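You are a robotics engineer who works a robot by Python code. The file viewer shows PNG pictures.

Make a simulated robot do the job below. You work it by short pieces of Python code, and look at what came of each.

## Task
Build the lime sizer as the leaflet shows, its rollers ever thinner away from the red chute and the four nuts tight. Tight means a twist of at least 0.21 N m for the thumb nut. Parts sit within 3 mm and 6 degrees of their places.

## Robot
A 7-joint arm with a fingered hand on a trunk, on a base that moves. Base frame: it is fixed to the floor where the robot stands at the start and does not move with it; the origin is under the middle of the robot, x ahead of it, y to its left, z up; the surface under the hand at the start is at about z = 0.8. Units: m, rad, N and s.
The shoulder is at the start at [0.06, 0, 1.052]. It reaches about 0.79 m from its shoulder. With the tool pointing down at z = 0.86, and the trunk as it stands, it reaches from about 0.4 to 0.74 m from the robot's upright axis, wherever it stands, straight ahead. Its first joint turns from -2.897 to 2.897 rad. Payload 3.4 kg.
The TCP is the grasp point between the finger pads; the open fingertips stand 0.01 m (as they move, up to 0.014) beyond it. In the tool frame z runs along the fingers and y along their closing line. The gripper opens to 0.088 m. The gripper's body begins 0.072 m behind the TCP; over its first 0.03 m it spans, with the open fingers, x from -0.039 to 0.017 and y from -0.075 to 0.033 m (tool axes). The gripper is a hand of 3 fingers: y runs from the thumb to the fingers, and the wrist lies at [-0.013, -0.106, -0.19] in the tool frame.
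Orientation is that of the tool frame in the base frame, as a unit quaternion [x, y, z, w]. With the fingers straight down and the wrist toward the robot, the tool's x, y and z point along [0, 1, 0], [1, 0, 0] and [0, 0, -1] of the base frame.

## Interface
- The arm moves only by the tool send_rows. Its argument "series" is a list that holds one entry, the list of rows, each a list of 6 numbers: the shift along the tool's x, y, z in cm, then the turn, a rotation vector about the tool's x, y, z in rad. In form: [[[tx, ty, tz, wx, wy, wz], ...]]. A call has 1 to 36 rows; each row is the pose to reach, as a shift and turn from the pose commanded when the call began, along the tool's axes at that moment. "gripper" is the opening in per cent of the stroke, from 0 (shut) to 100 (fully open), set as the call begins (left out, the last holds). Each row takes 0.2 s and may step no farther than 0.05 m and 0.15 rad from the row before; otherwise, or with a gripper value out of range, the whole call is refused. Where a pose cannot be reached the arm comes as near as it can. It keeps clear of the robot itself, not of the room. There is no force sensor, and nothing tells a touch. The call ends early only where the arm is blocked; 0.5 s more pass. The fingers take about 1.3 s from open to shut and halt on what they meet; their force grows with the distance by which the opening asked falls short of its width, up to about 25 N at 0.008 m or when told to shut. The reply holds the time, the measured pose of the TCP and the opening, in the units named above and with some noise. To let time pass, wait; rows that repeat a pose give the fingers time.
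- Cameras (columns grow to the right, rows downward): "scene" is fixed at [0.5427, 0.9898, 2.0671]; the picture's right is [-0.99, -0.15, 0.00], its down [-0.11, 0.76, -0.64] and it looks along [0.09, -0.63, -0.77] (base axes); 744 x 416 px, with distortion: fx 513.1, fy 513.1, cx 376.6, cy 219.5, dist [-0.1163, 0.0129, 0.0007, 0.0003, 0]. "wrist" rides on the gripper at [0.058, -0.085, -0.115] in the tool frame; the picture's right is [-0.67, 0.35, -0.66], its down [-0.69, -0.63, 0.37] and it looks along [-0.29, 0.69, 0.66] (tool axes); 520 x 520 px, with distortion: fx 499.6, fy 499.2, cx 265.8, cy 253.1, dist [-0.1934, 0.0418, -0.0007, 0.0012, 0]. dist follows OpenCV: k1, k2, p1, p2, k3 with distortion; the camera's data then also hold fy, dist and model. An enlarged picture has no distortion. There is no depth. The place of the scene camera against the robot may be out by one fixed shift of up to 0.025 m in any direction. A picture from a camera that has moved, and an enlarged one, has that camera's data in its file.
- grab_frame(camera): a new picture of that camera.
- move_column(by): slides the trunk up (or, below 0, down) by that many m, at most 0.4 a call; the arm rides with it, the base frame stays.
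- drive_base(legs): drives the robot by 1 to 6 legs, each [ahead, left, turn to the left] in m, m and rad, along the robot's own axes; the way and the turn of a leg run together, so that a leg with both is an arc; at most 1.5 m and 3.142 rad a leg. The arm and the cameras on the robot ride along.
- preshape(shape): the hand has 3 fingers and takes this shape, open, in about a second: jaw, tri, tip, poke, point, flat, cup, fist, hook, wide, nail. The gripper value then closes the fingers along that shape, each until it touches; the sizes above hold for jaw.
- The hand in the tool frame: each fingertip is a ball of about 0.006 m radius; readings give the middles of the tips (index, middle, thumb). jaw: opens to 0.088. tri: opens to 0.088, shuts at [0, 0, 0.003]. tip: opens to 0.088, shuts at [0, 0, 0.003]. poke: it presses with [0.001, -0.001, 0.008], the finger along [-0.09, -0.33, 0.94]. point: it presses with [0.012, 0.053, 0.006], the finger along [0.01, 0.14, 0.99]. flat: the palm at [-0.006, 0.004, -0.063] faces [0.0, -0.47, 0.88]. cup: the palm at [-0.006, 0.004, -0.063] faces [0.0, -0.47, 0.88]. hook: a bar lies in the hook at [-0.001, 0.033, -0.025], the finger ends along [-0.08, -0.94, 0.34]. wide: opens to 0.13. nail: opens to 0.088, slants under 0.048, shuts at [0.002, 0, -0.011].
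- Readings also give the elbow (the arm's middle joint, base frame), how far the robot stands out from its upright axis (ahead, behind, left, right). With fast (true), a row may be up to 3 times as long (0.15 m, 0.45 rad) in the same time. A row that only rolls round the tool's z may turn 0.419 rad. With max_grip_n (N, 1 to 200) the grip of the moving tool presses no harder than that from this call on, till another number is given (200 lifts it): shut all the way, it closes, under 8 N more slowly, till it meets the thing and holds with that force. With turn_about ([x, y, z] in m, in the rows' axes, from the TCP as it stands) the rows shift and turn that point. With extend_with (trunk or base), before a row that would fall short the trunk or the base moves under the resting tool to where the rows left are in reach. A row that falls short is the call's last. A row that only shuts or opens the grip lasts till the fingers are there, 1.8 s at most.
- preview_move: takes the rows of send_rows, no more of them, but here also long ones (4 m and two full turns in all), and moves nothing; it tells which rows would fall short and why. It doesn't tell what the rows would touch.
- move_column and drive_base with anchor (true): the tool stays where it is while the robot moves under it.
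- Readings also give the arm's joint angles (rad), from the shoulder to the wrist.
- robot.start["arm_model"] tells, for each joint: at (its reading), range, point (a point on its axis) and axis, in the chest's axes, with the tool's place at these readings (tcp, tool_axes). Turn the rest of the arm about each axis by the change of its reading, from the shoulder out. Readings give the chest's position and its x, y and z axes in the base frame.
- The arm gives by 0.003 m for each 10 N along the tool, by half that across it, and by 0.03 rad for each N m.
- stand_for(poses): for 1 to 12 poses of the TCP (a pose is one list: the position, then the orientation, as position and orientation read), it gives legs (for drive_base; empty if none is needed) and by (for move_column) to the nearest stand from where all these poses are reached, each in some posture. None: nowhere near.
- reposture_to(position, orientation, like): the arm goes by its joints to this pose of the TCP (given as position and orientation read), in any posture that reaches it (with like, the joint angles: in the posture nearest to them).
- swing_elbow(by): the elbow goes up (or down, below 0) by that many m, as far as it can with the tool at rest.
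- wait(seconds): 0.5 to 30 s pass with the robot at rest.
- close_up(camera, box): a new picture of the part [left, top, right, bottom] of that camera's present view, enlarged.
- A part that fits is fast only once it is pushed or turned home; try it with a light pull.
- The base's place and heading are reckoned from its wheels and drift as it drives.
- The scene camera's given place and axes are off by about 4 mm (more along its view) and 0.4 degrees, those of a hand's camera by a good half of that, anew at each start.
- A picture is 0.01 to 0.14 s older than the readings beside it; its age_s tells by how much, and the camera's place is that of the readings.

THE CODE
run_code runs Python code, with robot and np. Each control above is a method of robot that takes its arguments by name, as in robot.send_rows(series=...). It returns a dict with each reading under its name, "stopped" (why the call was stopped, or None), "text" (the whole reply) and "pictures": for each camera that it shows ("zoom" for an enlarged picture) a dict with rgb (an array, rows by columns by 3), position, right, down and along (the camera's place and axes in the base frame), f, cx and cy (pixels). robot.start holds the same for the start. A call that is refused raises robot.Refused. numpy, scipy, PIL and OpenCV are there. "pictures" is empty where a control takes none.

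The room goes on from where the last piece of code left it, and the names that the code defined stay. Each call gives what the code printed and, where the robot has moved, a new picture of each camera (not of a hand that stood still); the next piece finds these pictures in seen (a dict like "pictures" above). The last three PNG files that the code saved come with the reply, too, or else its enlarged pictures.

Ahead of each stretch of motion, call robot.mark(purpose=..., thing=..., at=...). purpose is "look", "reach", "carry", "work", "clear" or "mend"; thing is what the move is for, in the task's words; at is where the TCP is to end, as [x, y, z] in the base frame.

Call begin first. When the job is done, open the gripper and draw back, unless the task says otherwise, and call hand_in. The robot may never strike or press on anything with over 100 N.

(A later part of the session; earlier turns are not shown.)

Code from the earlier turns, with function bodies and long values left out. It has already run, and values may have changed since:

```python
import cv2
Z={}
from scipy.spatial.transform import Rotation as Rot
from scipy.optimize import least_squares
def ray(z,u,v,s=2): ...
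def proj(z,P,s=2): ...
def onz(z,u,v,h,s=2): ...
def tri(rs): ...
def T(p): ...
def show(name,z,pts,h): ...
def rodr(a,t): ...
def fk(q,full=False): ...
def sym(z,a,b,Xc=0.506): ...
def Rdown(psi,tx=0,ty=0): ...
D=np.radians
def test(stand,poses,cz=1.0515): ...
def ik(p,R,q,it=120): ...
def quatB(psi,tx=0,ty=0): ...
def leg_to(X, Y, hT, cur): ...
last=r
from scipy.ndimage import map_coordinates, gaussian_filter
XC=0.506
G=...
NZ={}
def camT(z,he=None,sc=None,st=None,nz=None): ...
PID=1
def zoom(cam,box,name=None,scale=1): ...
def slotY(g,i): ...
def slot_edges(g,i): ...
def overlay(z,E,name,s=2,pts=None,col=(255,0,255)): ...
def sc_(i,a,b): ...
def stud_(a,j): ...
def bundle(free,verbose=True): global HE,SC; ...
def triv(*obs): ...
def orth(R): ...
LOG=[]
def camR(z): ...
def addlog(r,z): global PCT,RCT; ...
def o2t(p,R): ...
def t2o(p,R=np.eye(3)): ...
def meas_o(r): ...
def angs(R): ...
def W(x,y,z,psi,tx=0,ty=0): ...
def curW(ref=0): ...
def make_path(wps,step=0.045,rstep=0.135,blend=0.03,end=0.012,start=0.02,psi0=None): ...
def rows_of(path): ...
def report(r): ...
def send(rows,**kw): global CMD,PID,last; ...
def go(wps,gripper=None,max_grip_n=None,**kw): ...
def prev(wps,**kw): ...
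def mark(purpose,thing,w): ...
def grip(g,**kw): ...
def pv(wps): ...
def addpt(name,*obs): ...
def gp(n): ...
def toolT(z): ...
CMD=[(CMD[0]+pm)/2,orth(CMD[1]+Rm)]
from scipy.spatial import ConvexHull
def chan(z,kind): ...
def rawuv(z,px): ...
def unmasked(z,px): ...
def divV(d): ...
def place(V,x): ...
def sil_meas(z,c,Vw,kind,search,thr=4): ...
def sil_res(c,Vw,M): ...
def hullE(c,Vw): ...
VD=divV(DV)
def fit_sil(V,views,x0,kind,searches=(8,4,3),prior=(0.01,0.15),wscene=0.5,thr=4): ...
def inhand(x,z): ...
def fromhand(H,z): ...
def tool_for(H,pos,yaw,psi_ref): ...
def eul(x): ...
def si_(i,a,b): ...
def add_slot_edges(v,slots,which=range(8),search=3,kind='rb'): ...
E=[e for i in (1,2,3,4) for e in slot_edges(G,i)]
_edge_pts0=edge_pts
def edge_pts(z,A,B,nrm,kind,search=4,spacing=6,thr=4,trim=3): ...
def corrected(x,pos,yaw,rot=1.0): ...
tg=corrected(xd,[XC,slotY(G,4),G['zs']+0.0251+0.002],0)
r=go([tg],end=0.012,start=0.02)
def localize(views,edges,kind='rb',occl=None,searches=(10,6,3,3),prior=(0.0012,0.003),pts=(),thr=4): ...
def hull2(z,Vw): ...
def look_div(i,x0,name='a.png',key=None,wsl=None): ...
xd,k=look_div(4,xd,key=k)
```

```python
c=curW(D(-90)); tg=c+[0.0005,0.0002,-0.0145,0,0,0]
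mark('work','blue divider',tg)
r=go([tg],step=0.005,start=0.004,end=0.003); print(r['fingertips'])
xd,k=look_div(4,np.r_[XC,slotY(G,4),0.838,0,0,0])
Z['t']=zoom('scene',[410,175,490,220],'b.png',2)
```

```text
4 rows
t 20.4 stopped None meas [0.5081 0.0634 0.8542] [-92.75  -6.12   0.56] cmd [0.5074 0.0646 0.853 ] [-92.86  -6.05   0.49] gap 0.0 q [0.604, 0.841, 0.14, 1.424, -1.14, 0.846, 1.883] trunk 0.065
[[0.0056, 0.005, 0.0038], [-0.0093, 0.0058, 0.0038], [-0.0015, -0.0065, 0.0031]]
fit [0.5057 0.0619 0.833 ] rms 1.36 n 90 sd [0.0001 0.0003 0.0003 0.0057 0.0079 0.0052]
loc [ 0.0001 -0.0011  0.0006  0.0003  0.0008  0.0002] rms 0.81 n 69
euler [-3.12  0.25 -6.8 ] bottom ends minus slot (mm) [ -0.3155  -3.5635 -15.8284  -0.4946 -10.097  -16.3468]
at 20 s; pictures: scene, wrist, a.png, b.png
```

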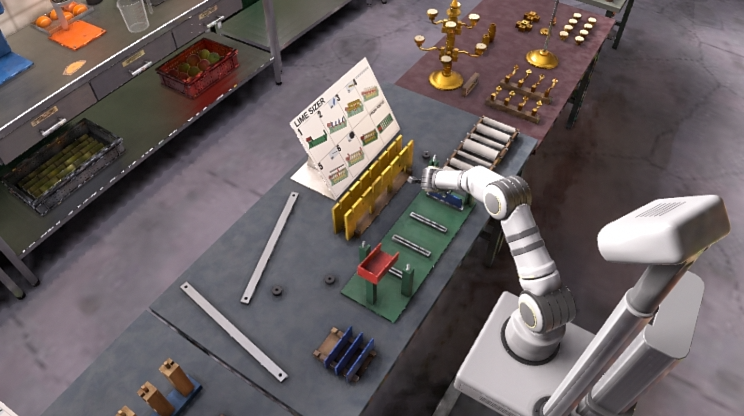

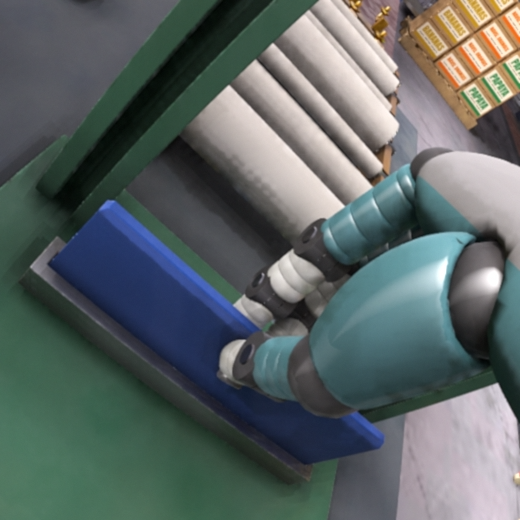

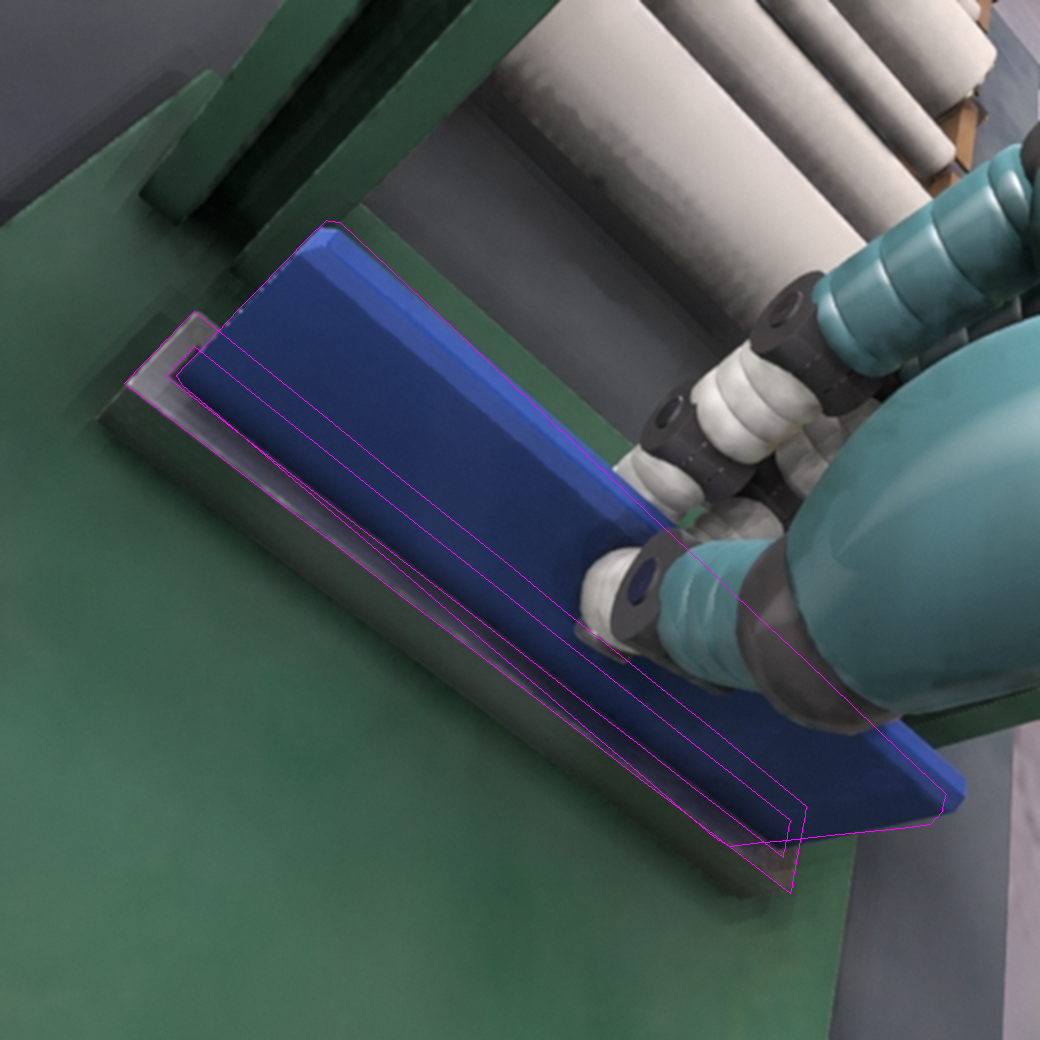

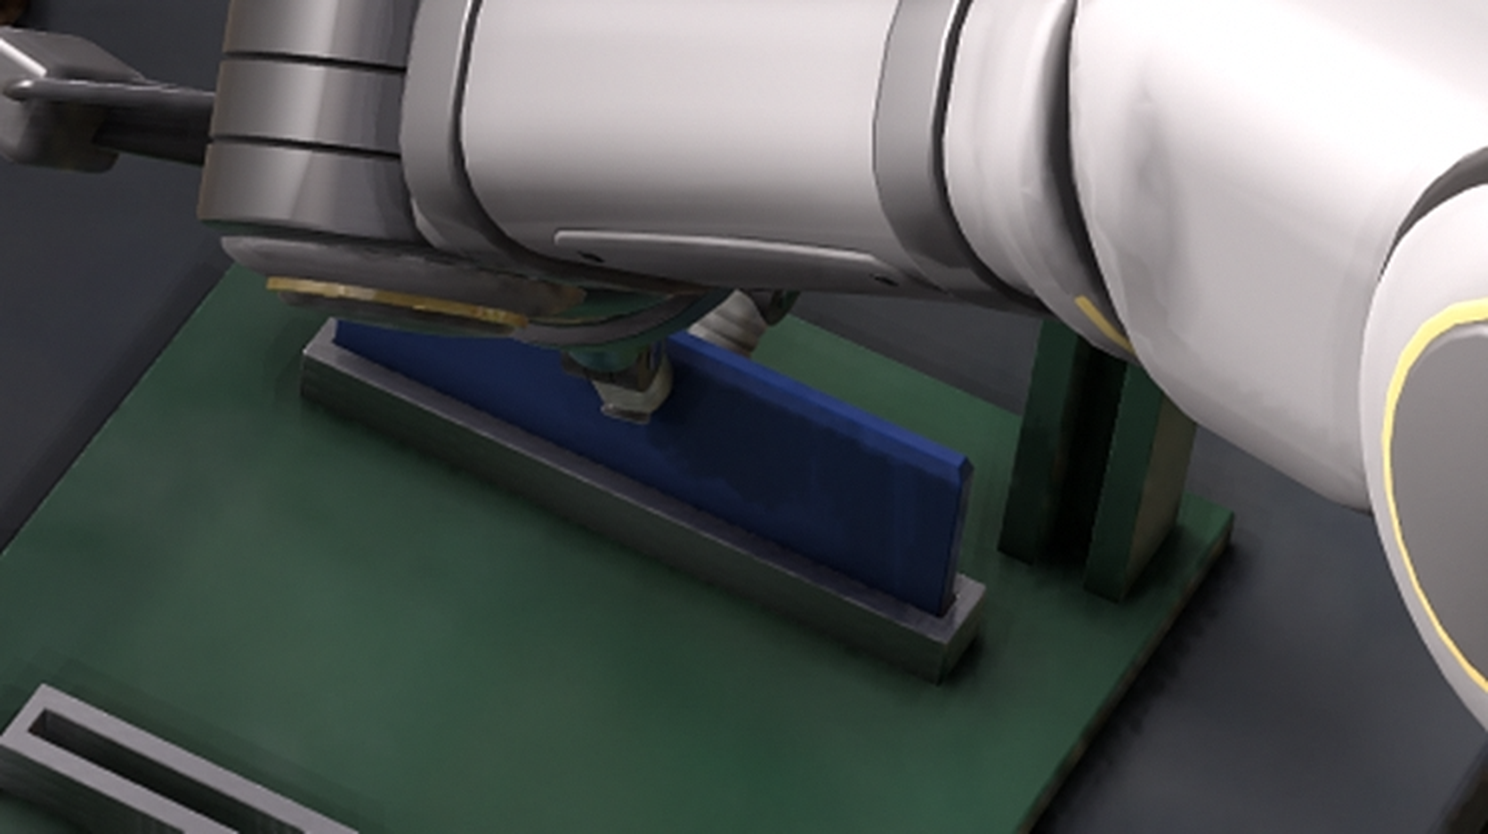

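```python
def div_top(i,key,x0):
    """divider standing in its slot: fit only the outline above the rim"""
    z=Z[key]; V=VD.copy(); x=np.array(x0,float); c=camT(z)
    for se in (8,4,3):
        M=[]
        for a,b,px in sil_meas(z,c,place(V,x),'blue',se):
            if a>=8 and b>=8: continue
            rim=proj(c,np.array([[XC-0.06,slotY(G,i),G['zs']+0.006],[XC+0.06,slotY(G,i),G['zs']+0.006],[XC,slotY(G,i),0.9]]),1)
            d=rim[1]-rim[0]; n=np.array([-d[1],d[0]]); n*=np.sign(n@(rim[2]-rim[0])); px=px[(px-rim[0])@n>0]
            if len(px): M.append((a,b,px))
        s=least_squares(lambda y:np.r_[sil_res(c,place(V,y),M),(y-x0)/[0.003,0.003,0.005,0.03,0.03,0.03]],x,x_scale=1e-3,loss='cauchy'); x=s.x
    return x
def seated(i,yaw,name='a.png',key=None):
    if key is None: key='dv%d'%PID; Z[key]=zoom('wrist',[0,110,410,520])
    NZ.pop(Z[key]['pid'],None); x0=np.r_[XC,slotY(G,i),0.838,0,0,D(yaw)]
    Vu=place(VD,x0); Vu[:,2]=np.maximum(Vu[:,2],G['zs']+0.002)
    localize([key],slot_edges(G,i),occl={key:hull2(Z[key],Vu)})
    x=div_top(i,key,x0); print('divider',x[:3],eul(x),'depth mm',(G['zs']-x[2]+0.0251)*1000,'in hand',inhand(x,Z[key])[0],'tool',toolT(Z[key])[0])
    overlay(Z[key],E+hullE(camT(Z[key]),place(VD,x)),name); return x
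x=seated(4,0,key=k)
r=go([curW(D(-90))+[0,0,-0.003,0,0,0]],step=0.005,start=0.004,end=0.003); print(r['fingertips'])
x=seated(4,0)
```

```text
loc [ 0.0002 -0.001   0.0005  0.0014  0.0017 -0.0002] rms 0.48 n 126
divider [0.5061 0.065  0.8372] [ 0.1   0.01 -1.17] depth mm 12.655209361194675 in hand [ 0.0012 -0.0028  0.0156] tool [0.5047 0.0639 0.853 ]
2 rows
t 20.8 stopped None meas [0.508  0.0634 0.8539] [-92.89  -6.23   0.6 ] cmd [0.5074 0.0646 0.85  ] [-92.86  -6.05   0.49] gap 0.0 q [0.604, 0.843, 0.138, 1.424, -1.141, 0.846, 1.885] trunk 0.065
[[0.0056, 0.005, 0.0038], [-0.0095, 0.006, 0.0018], [-0.0015, -0.0065, 0.0031]]
loc [ 0.0001 -0.0042 -0.0045  0.0001 -0.0004 -0.0004] rms 0.55 n 119
divider [0.5062 0.0656 0.8357] [-0.07  0.1  -0.03] depth mm 14.17256260758203 in hand [ 0.0011 -0.0063  0.0115] tool [0.5047 0.0606 0.8478]
at 21 s; pictures: scene, wrist, a.png
```

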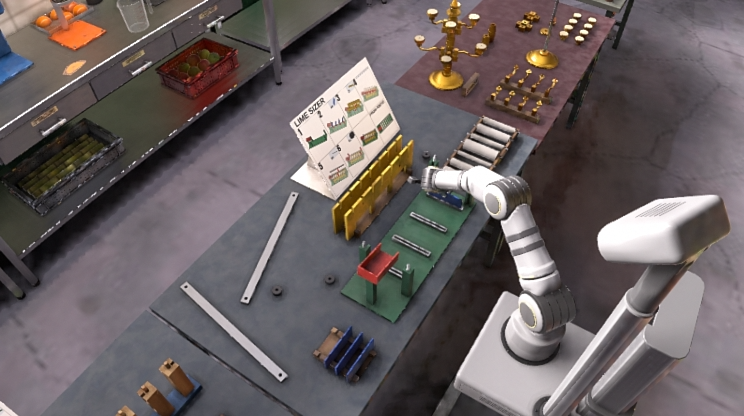

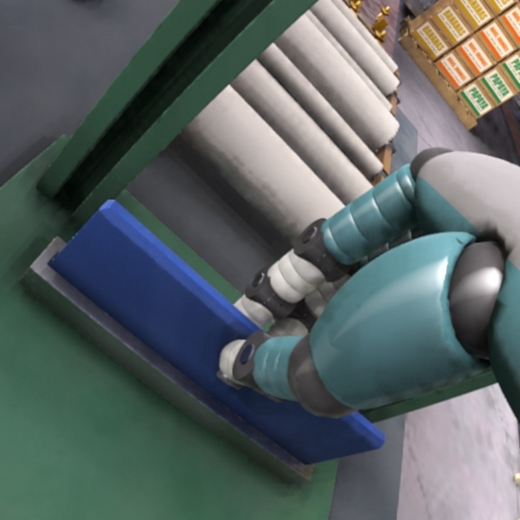

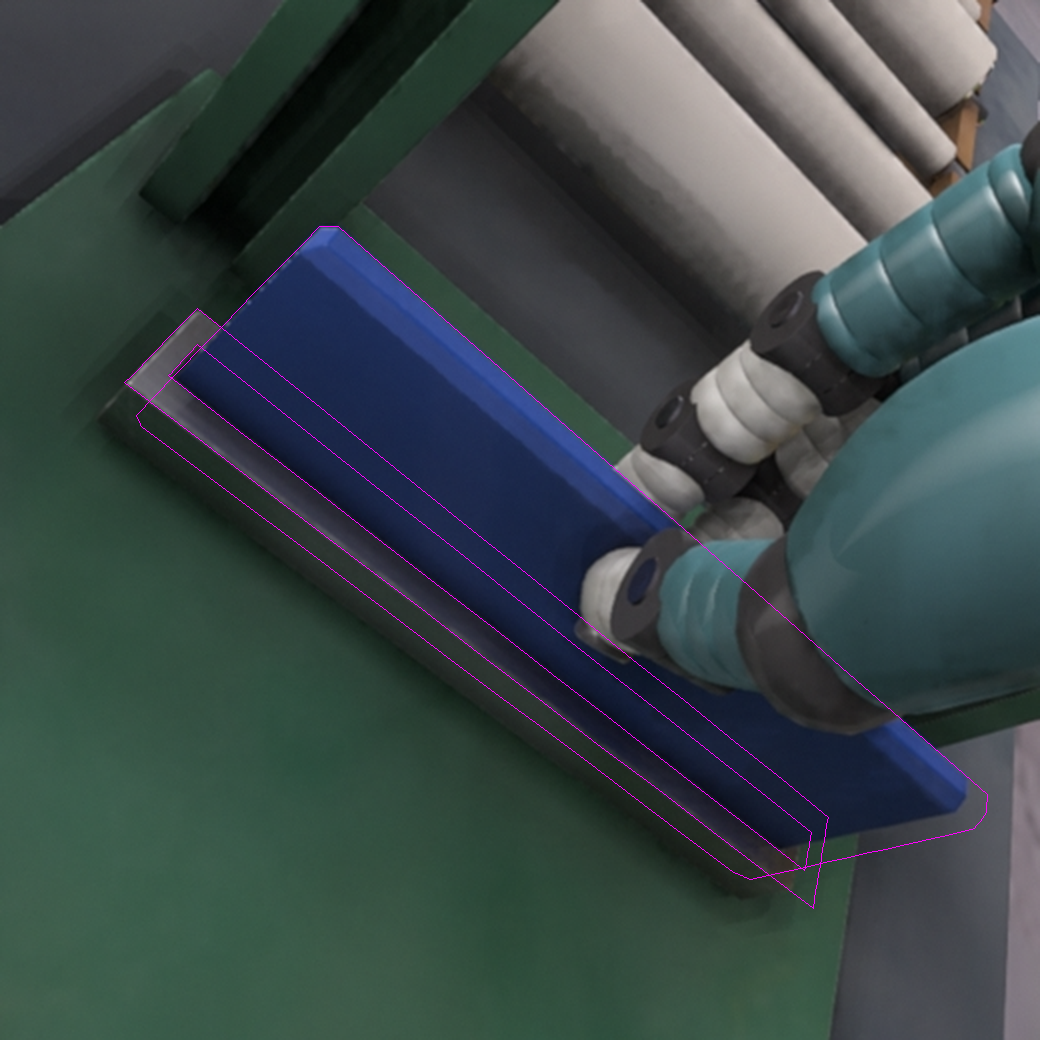

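```python
for a,b in LOG: print(b, Rot.from_matrix(RCT.T@a).as_rotvec())
print(PCT)
RK=[]
for X in (0.4946,0.4603,0.426):
    x=fit_sil(VD,['d'],np.r_[X,0.6756,0.8315,0,0,D(90)],'blue',searches=(5,3),prior=(0.002,0.02),wscene=1); RK.append(x); print(eul(x))
print(fit_sil(VD,['d'],np.r_[0.5289,0.6756,0.8315,0,0,D(90)],'blue',searches=(5,3),prior=(0.002,0.02),wscene=1))
```

```text
[ 0.0605 -0.0861 -0.1155] [ 0.0003 -0.0017 -0.0004]
[ 0.0607 -0.086  -0.1148] [-0.0003  0.0017  0.0004]
[ 0.0606 -0.0861 -0.1152]
fit [0.4949 0.6759 0.831 ] rms 0.67 n 102 sd [0.0006 0.0006 0.0017 0.0067 0.0055 0.0021]
[89.76  0.25 -0.01]
fit [0.4607 0.676  0.8315] rms 0.78 n 105 sd [0.0005 0.0006 0.0016 0.007  0.0057 0.002 ]
[89.81  0.23  0.06]
fit [0.4271 0.6755 0.8295] rms 0.71 n 94 sd [0.0009 0.0012 0.0032 0.0078 0.007  0.0026]
[89.8   0.27  0.18]
fit [0.5286 0.6761 0.8315] rms 0.68 n 97 sd [0.0006 0.0006 0.0015 0.0062 0.0052 0.0021]
[ 0.5286  0.6761  0.8315 -0.0025  0.0052  1.5678]
at 21 s; pictures: none, as the robot has not moved
```

```python
_zoom0=zoom; LP=set()
def zoom(cam,box,name=None,scale=1):
    z=_zoom0(cam,box,name,scale)
    if cam=='wrist' and PID not in LP:
        LP.add(PID); Rt=Rot.from_quat(last['orientation']).as_matrix(); RAW.append((Rt.T@(np.array(z['position'])-last['position']),Rot.from_matrix(RCT.T@Rt.T@camR(z)).as_rotvec())); print('cam in tool',*RAW[-1])
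    return z
RAW=[]
z=zoom('wrist',[0,0,100,100])
def release_and(wps,g,hold=2,up=0.003,**kw):
    c=curW(wps[0][3])+[0,0,up,0,0,0]
    global CMD
    rows0=rows_of([c]*hold); save=CMD; CMD=list(t2o(c[:3],Rdown(*c[3:]))); path=make_path(wps,**kw); CMD=save
    rows=rows0+rows_of(path); print(len(rows),'rows'); return send(rows,gripper=g)
c=curW(D(-90))
mark('clear','blue divider',c+[0,0,0.07,0,0,0])
r=release_and([c+[0,0.004,0.06,0,0,0]],17,hold=2,start=0.012,end=0.03)
Z['t']=zoom('scene',[410,175,490,220],'b.png',2)
x=seated(4,0)
```

```text
cam in tool [ 0.0567 -0.0878 -0.1137] [ 0.0031 -0.002  -0.0042]
5 rows
t 22.4 stopped None meas [0.5092 0.0696 0.9094] [-92.64  -6.12   0.56] cmd [0.5074 0.0686 0.91  ] [-92.86  -6.05   0.49] gap 0.012 q [0.644, 0.724, 0.213, 1.429, -1.086, 0.935, 1.773] trunk 0.065
cam in tool [ 0.0573 -0.0864 -0.1161] [-0.0007  0.0012 -0.0012]
loc [ 0.0005 -0.0008 -0.0015  0.0003  0.0007  0.0039] rms 0.4 n 105
divider [0.5062 0.0634 0.837 ] [-0.14  0.61 -0.01] depth mm 12.818576596524956 in hand [-0.0002 -0.0018  0.0721] tool [0.5062 0.0693 0.9089]
at 22 s; pictures: scene, wrist, b.png, a.png
```

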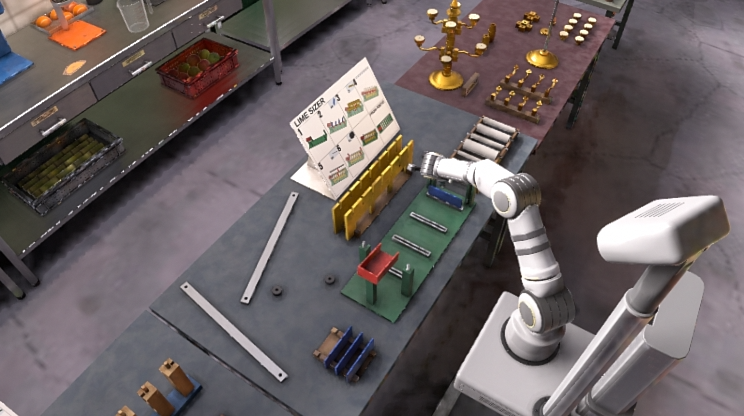

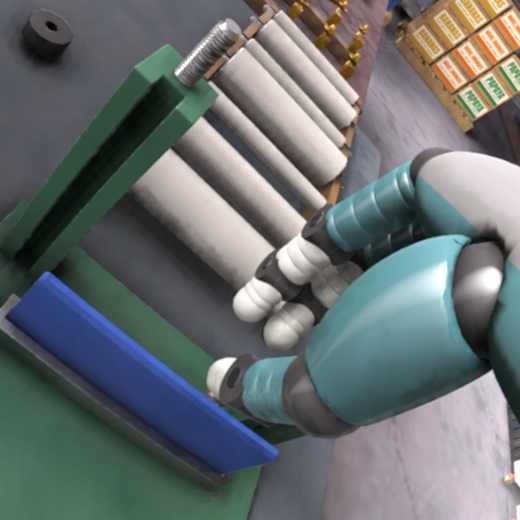

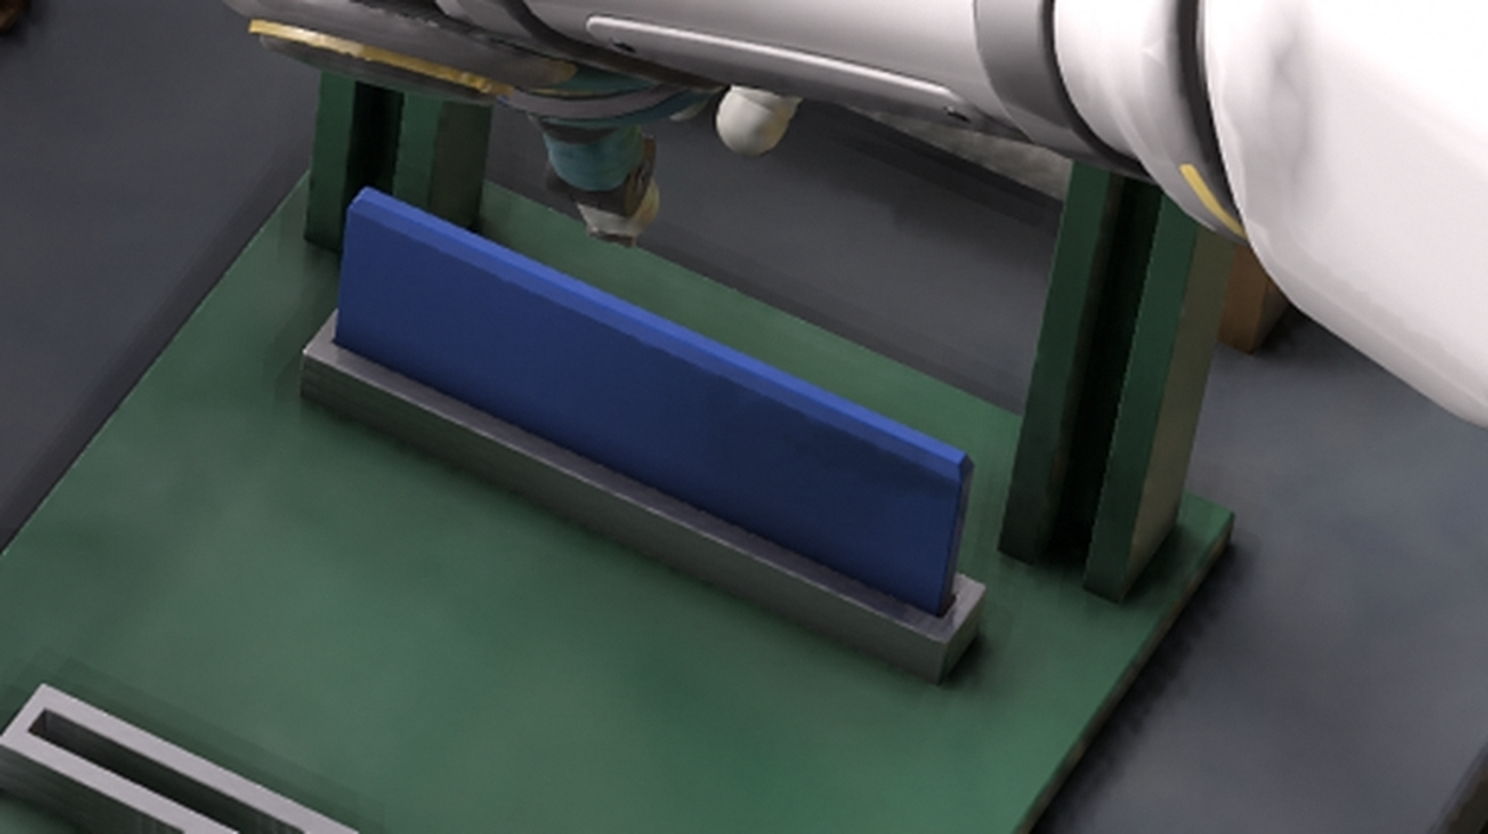

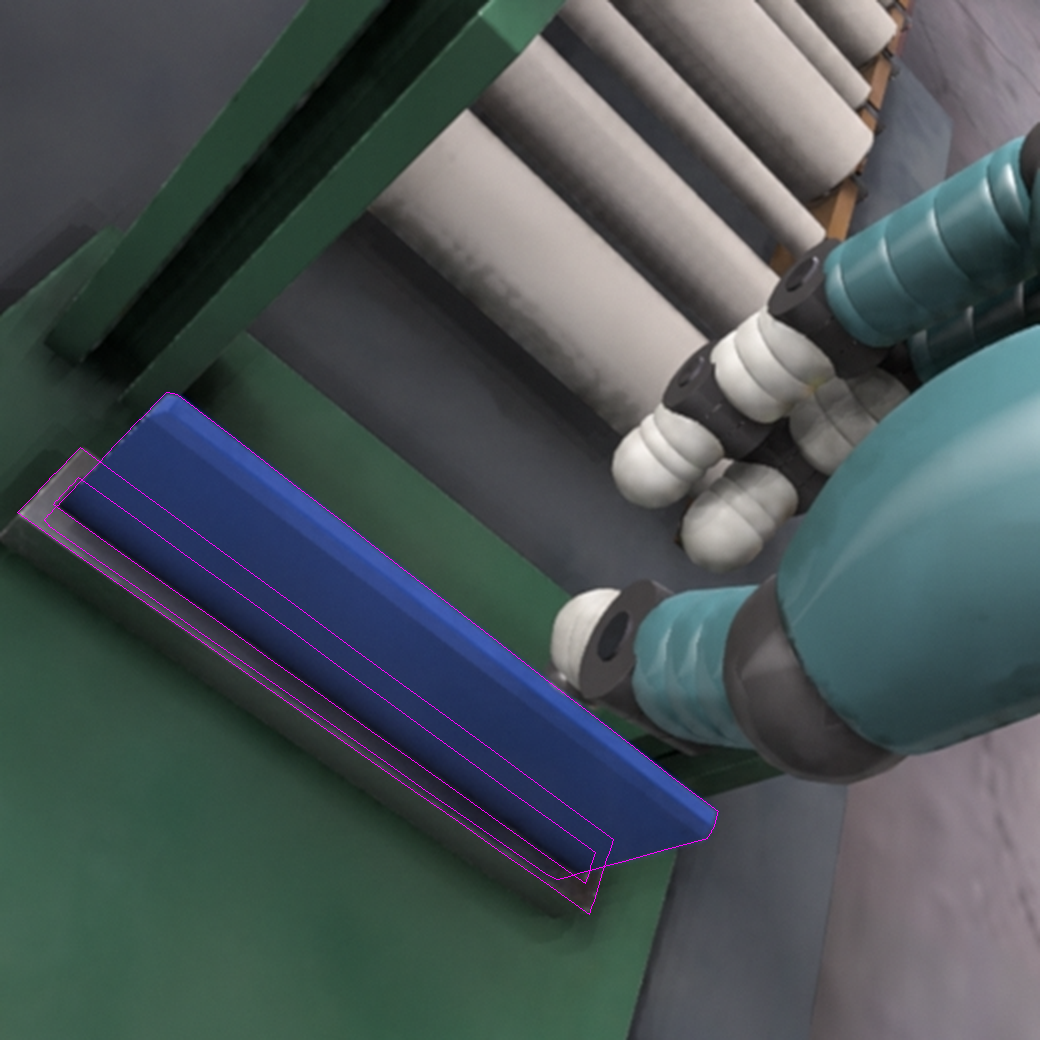

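```python
Z['post0']=zoom('wrist',[125,5,255,135],'c.png',2); Z['post0w']=zoom('wrist',[0,0,300,300])
PCT=np.array([0.0585,-0.0862,-0.115])
def pick_div(X,Y=0.6757):
    tg=W(X,Y,0.848,0); mark('reach','blue divider',tg)
    c=curW(D(0)); 
    wps=[np.r_[0.506,c[1]+0.03,1.02,c[3],0,0],W(0.50,0.45,1.03,np.degrees(c[3])*0.4),W(X,0.62,1.02,0),W(X,Y,0.93,0),tg]
    if c[1]>0.25: wps=wps[1:]
    r=go(wps,blend=([0.06,0.08,0.05,0.03] if len(wps)==5 else [0.08,0.05,0.03]),end=0.008)
    return r
r=pick_div(0.4946)
Z['p2']=zoom('wrist',[0,110,410,520],'a.png',2)
x=fit_sil(VD,['p2'],np.r_[0.4946,0.6757,0.8315,0,0,D(90)],'blue',searches=(10,5,3),prior=(0.002,0.01)); print(inhand(x,Z['p2'])[0])
overlay(Z['p2'],hullE(camT(Z['p2']),place(VD,x)),'a.png')
```

```text
22 rows
t 28.0 stopped None meas [0.4956 0.6751 0.8496] [-0.39 -0.06  0.1 ] cmd [0.4946 0.6757 0.848 ] [-0. -0.  0.] gap 0.0121 q [-0.152, 0.648, 0.597, 1.888, -1.522, 0.667, 1.834] trunk 0.065
cam in tool [ 0.0604 -0.086  -0.1137] [ 0.0033  0.0041 -0.0039]
fit [0.4942 0.6767 0.8331] rms 0.46 n 127 sd [0.0001 0.0001 0.0002 0.0027 0.0035 0.0023]
[-0.0001 -0.0022  0.0158]
at 28 s; pictures: scene, wrist, c.png, a.png
```

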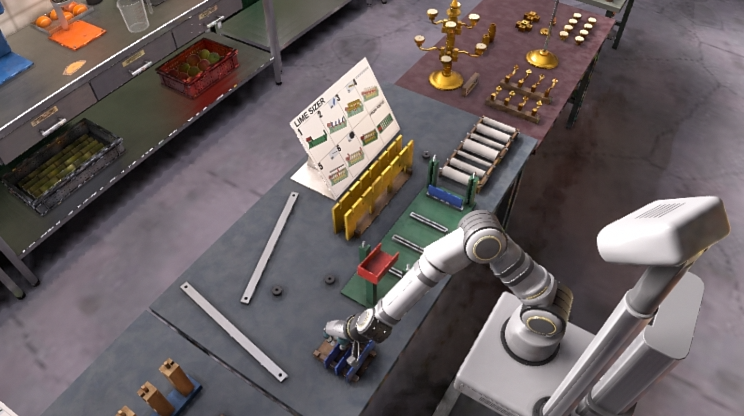

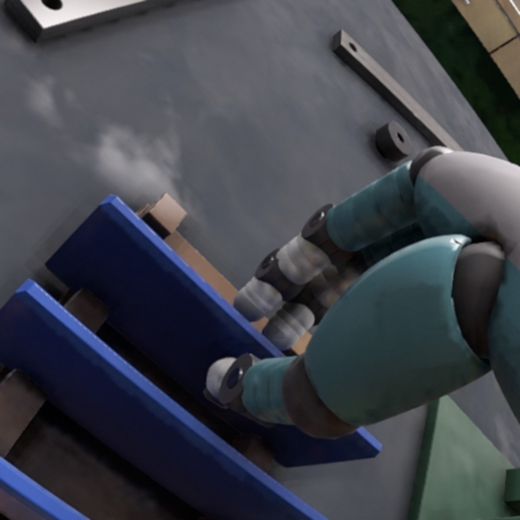

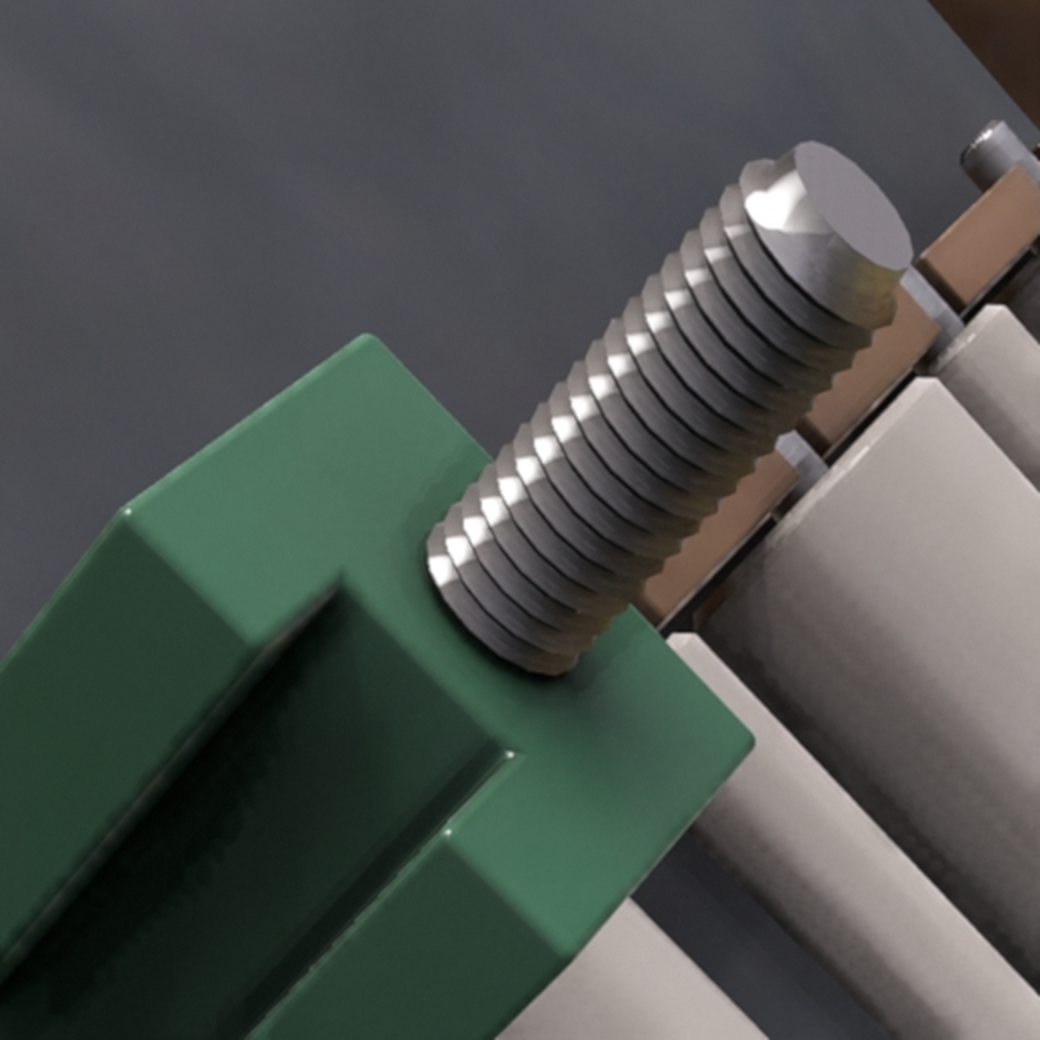

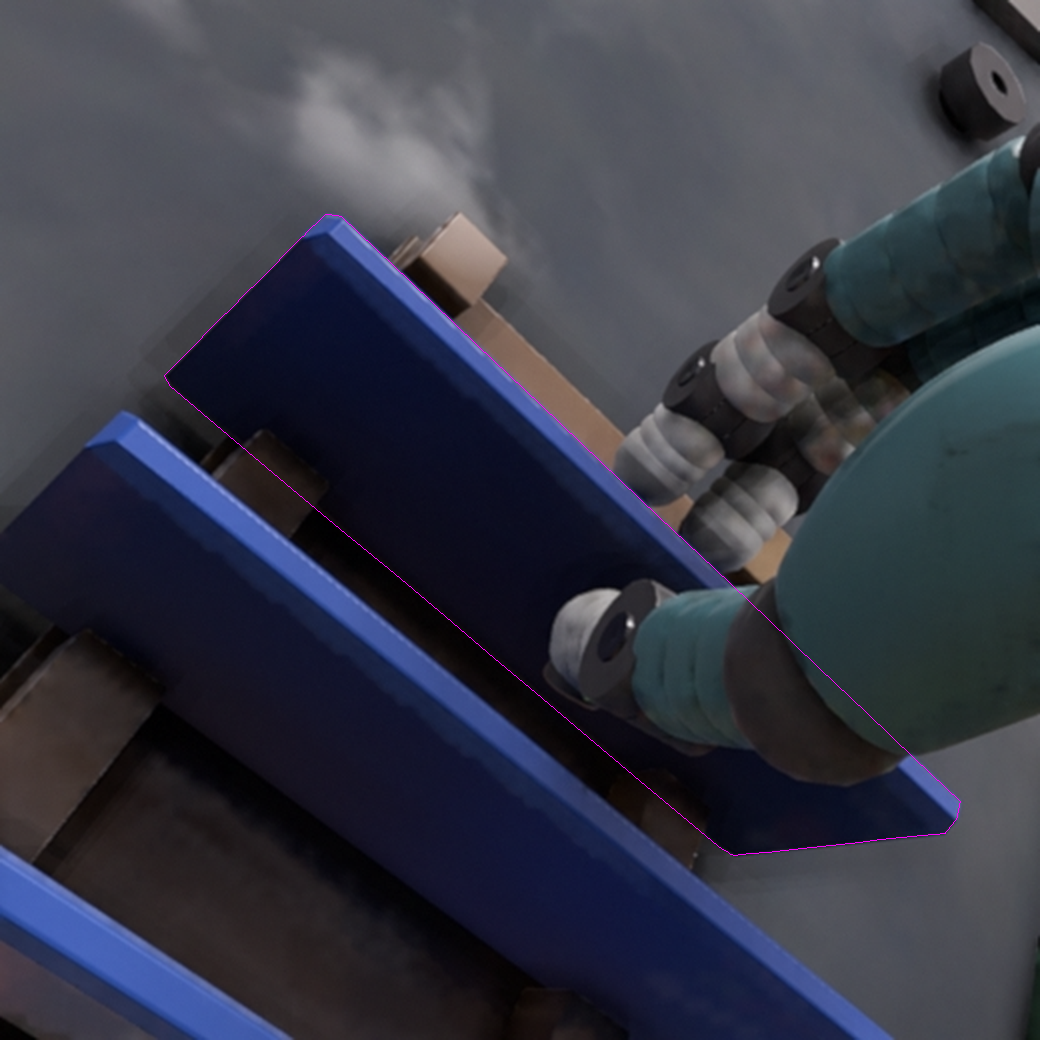

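```python
r=grip(0,max_grip_n=12); print(r['fingertips'])
Z['p2g']=zoom('wrist',[0,110,410,520])
x=fit_sil(VD,['p2g'],x,'blue',searches=(10,5,3),prior=(0.002,0.03)); HD=inhand(x,Z['p2g']); print(eul(x),HD[0])
def carry_div(i,HD,yaw,psi):
    tg=tool_for(HD,[XC,slotY(G,i),G['zs']+0.0251+0.007],yaw,psi); c=curW(0); mark('carry','blue divider',tg)
    wps=[c+[0,0,0.06,0,0,0],W(c[0]*0.6+0.2,0.62,1.06,psi*0.25),W(0.506,max(0.36,tg[1]+0.08),1.06,psi*0.85),tg+[0,0.005,0.07,0,0,0],tg]
    r=go(wps,blend=[0.03,0.05,0.07,0.03],start=0.012); print(r['fingertips'])
    return look_div(i,np.r_[XC,slotY(G,i),G['zs']+0.032,0,0,D(yaw)])
xd,k=carry_div(3,HD,0,-90)
```

```text
t 29.2 stopped None meas [0.4956 0.6751 0.8494] [-0.39 -0.16  0.04] cmd [0.4946 0.6757 0.848 ] [-0. -0. -0.] gap 0.001 q [-0.152, 0.648, 0.597, 1.888, -1.522, 0.667, 1.834] trunk 0.065
[[0.0042, 0.0056, 0.0027], [-0.0084, 0.0061, 0.0026], [-0.0007, -0.0064, 0.0024]]
cam in tool [ 0.0603 -0.0858 -0.1139] [ 0.0023  0.0024 -0.0039]
fit [0.4944 0.6767 0.8334] rms 0.43 n 127 sd [0.0001 0.0001 0.0002 0.0028 0.0036 0.0024]
[89.7   0.6   2.01] [-0.0001 -0.0021  0.0152]
22 rows
t 34.3 stopped None meas [0.5063 0.1709 0.8718] [-90.03  -2.24   0.5 ] cmd [0.506  0.1712 0.8722] [-89.91  -2.29   0.44] gap 0.0009 q [0.511, 0.644, 0.236, 1.682, -1.093, 0.911, 1.986] trunk 0.065
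[[0.0042, 0.0056, 0.0027], [-0.0089, 0.0049, 0.0029], [-0.0007, -0.0064, 0.0024]]
cam in tool [ 0.0568 -0.0873 -0.1143] [ 0.0021  0.0014 -0.0003]
fit [0.5048 0.1736 0.8564] rms 0.21 n 147 sd [0.0001 0.0001 0.0002 0.0024 0.0032 0.0024]
loc [ 0.0006 -0.0006  0.0004  0.0009  0.0013  0.0008] rms 0.65 n 148
euler [-2.05  0.36  1.32] bottom ends minus slot (mm) [-0.7463  3.0438  7.3145 -0.8253 -1.2456  6.5676]
at 34 s; pictures: scene, wrist, a.png
```

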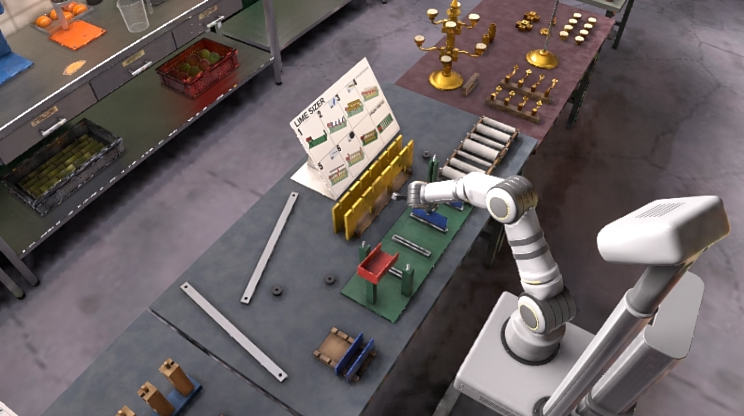

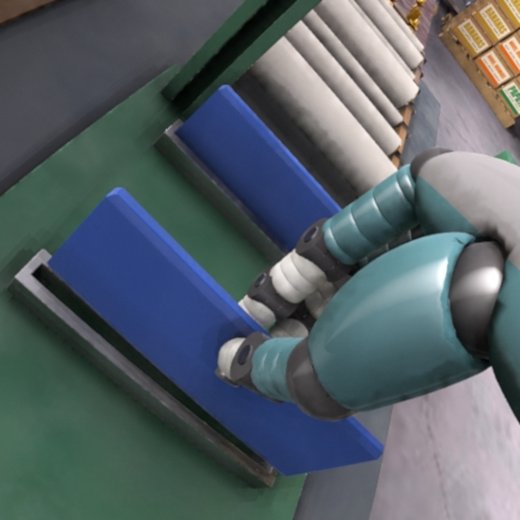

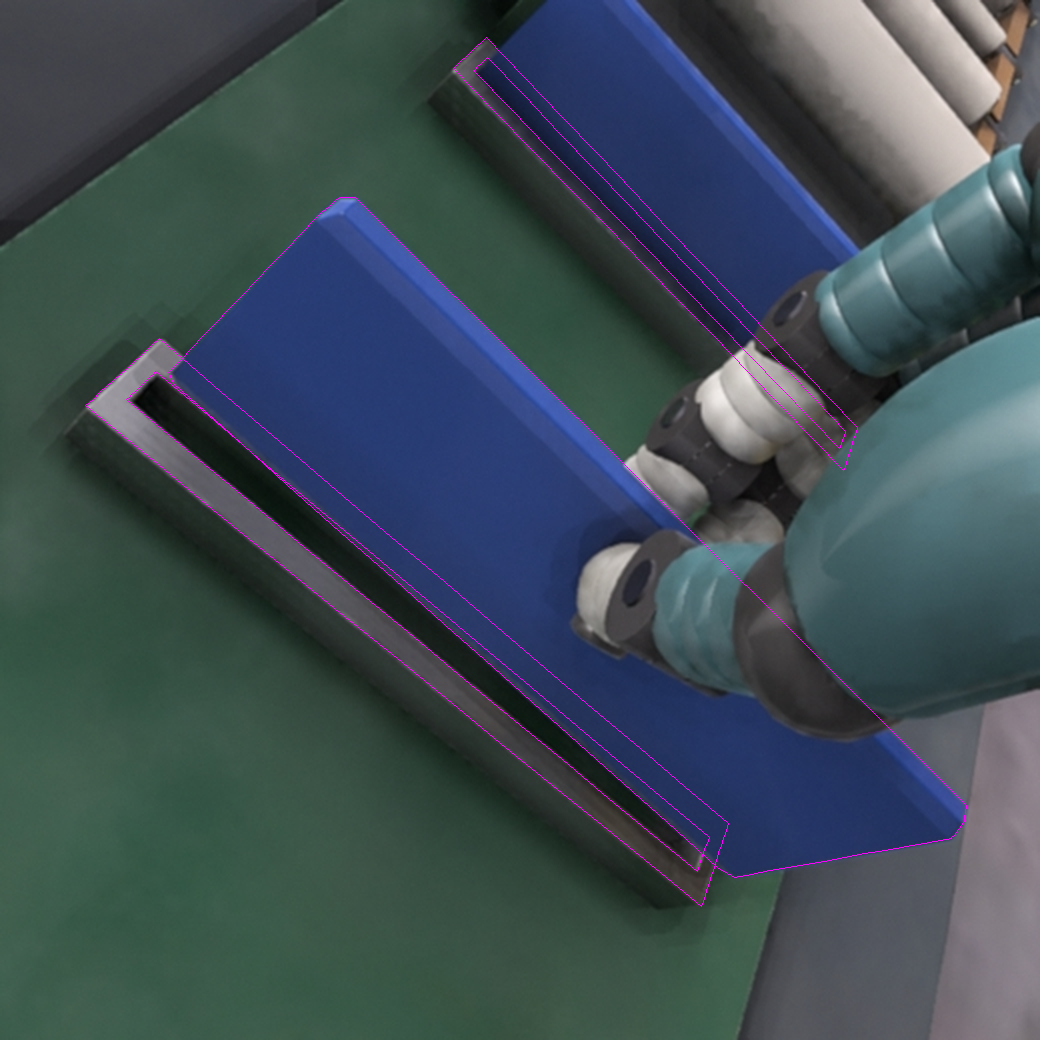

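```python
def insert_div(i,xd,yaw,rot=1.0):
    a=corrected(xd,[XC,slotY(G,i),G['zs']+0.0251+0.003],yaw,rot); b=a+[0,0,-0.003-0.0145,0,0,0]
    mark('work','blue divider',b); c=curW(a[3])
    path=[(a+c)/2+[0,0,0.001,0,0,0],a+[0,0,0.001,0,0,0]]+[a+[0,0,-d,0,0,0] for d in (0.0005,0.003,0.007,0.011,0.015,0.0175)]
    r=send(rows_of(path)); print(r['fingertips']); return r
r=insert_div(3,xd,0)
x=seated(3,0)
```

```text
t 36.2 stopped None meas [0.5073 0.1697 0.8519] [-88.05  -3.53   1.07] cmd [0.5066 0.1713 0.8508] [-87.85  -3.63   0.75] gap 0.0009 q [0.485, 0.679, 0.201, 1.707, -1.168, 0.853, 2.053] trunk 0.065
[[0.0042, 0.0056, 0.0027], [-0.0089, 0.0049, 0.0029], [-0.0007, -0.0064, 0.0024]]
cam in tool [ 0.0567 -0.0861 -0.116 ] [ 0.0019  0.0009 -0.0038]
loc [ 0.0012 -0.0001 -0.001   0.      0.0001  0.0006] rms 0.22 n 85
divider [0.5065 0.1709 0.8372] [-0.18  0.12  0.8 ] depth mm 12.656507306180055 in hand [-0.0004 -0.0026  0.0148] tool [0.5067 0.1692 0.8521]
at 36 s; pictures: scene, wrist, a.png
```

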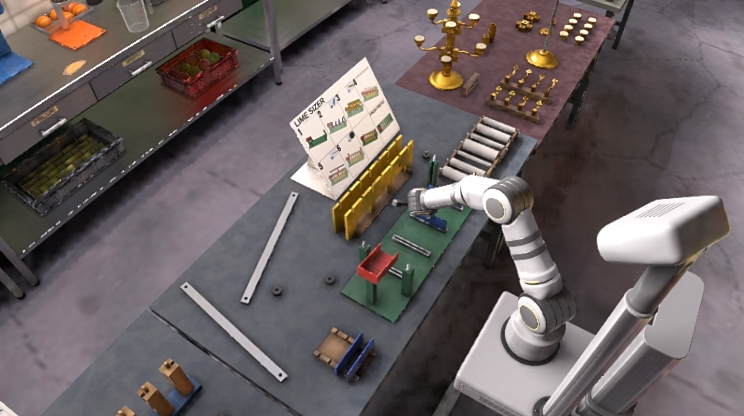

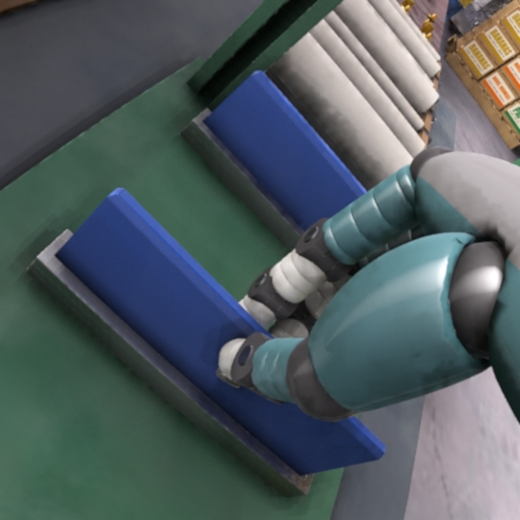

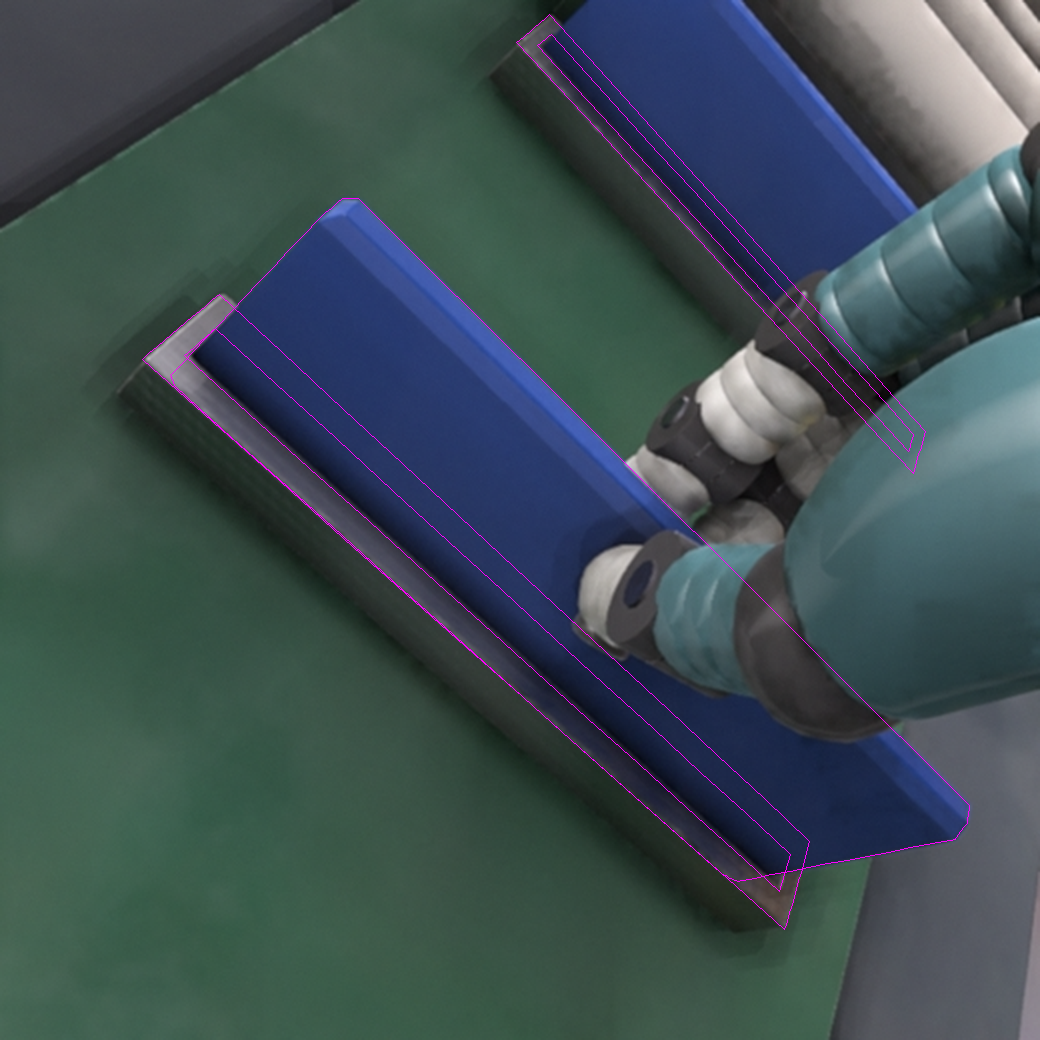

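```python
def next_div(X,Y=0.6757,back=0.0):
    tg=W(X,Y,0.848,0); c=curW(0); psi=np.degrees(c[3]); mark('reach','blue divider',tg)
    wps=[c+[0,0,0.05,0,0,0],np.r_[0.506,min(c[1]+0.04,0.31),1.02,c[3]*0.9,0,0],W(0.50,0.46,1.03,psi*0.4),W(X,0.62,1.02,0),W(X,Y,0.93,0),tg]
    r=release_and(wps,17,hold=2,up=0.0015,blend=[0.02,0.06,0.08,0.05,0.03],end=0.008,start=0.012)
    key='p%d'%PID; Z[key]=zoom('wrist',[0,110,410,520])
    x=fit_sil(VD,[key],np.r_[X,Y,0.8315,0,0,D(90)],'blue',searches=(10,5,3),prior=(0.002,0.01)); print(inhand(x,Z[key])[0]); return x
def grip_div(x):
    r=grip(0,max_grip_n=12); print(r['fingertips']); key='p%d'%PID
    Z[key]=zoom('wrist',[0,110,410,520])
    x=fit_sil(VD,[key],x,'blue',searches=(10,5,3),prior=(0.002,0.03)); H=inhand(x,Z[key]); print(eul(x),H[0]); return H
x=next_div(0.4603)
Z['t']=zoom('scene',[390,175,500,240],'b.png',2)
pv([W(0.48,0.62,1.06,20),W(0.506,0.36,1.06,80),W(0.506,0.28,0.86,90),W(0.506,0.36,0.9,90,-8),W(0.506,0.388,0.85,90,-8)])
```

```text
24 rows
t 41.3 stopped None meas [0.4617 0.6751 0.8485] [-0.14 -0.25 -0.03] cmd [0.4603 0.6757 0.848 ] [-0. -0. -0.] gap 0.0137 q [-0.192, 0.565, 0.588, 2.016, -1.545, 0.658, 1.948] trunk 0.065
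cam in tool [ 0.0582 -0.0856 -0.1156] [ 0.0031 -0.0006 -0.0046]
fit [0.4611 0.6754 0.8341] rms 0.49 n 128 sd [0.0001 0.0001 0.0002 0.0027 0.0035 0.0023]
[ 0.0004 -0.0017  0.0152]
every row is in reach
fingertips at the last pose, as now bent (base frame): [[0.623, 0.148, 0.847], [0.636, 0.142, 0.848], [0.616, 0.122, 0.845]]
at 41 s; pictures: scene, wrist, b.png
```

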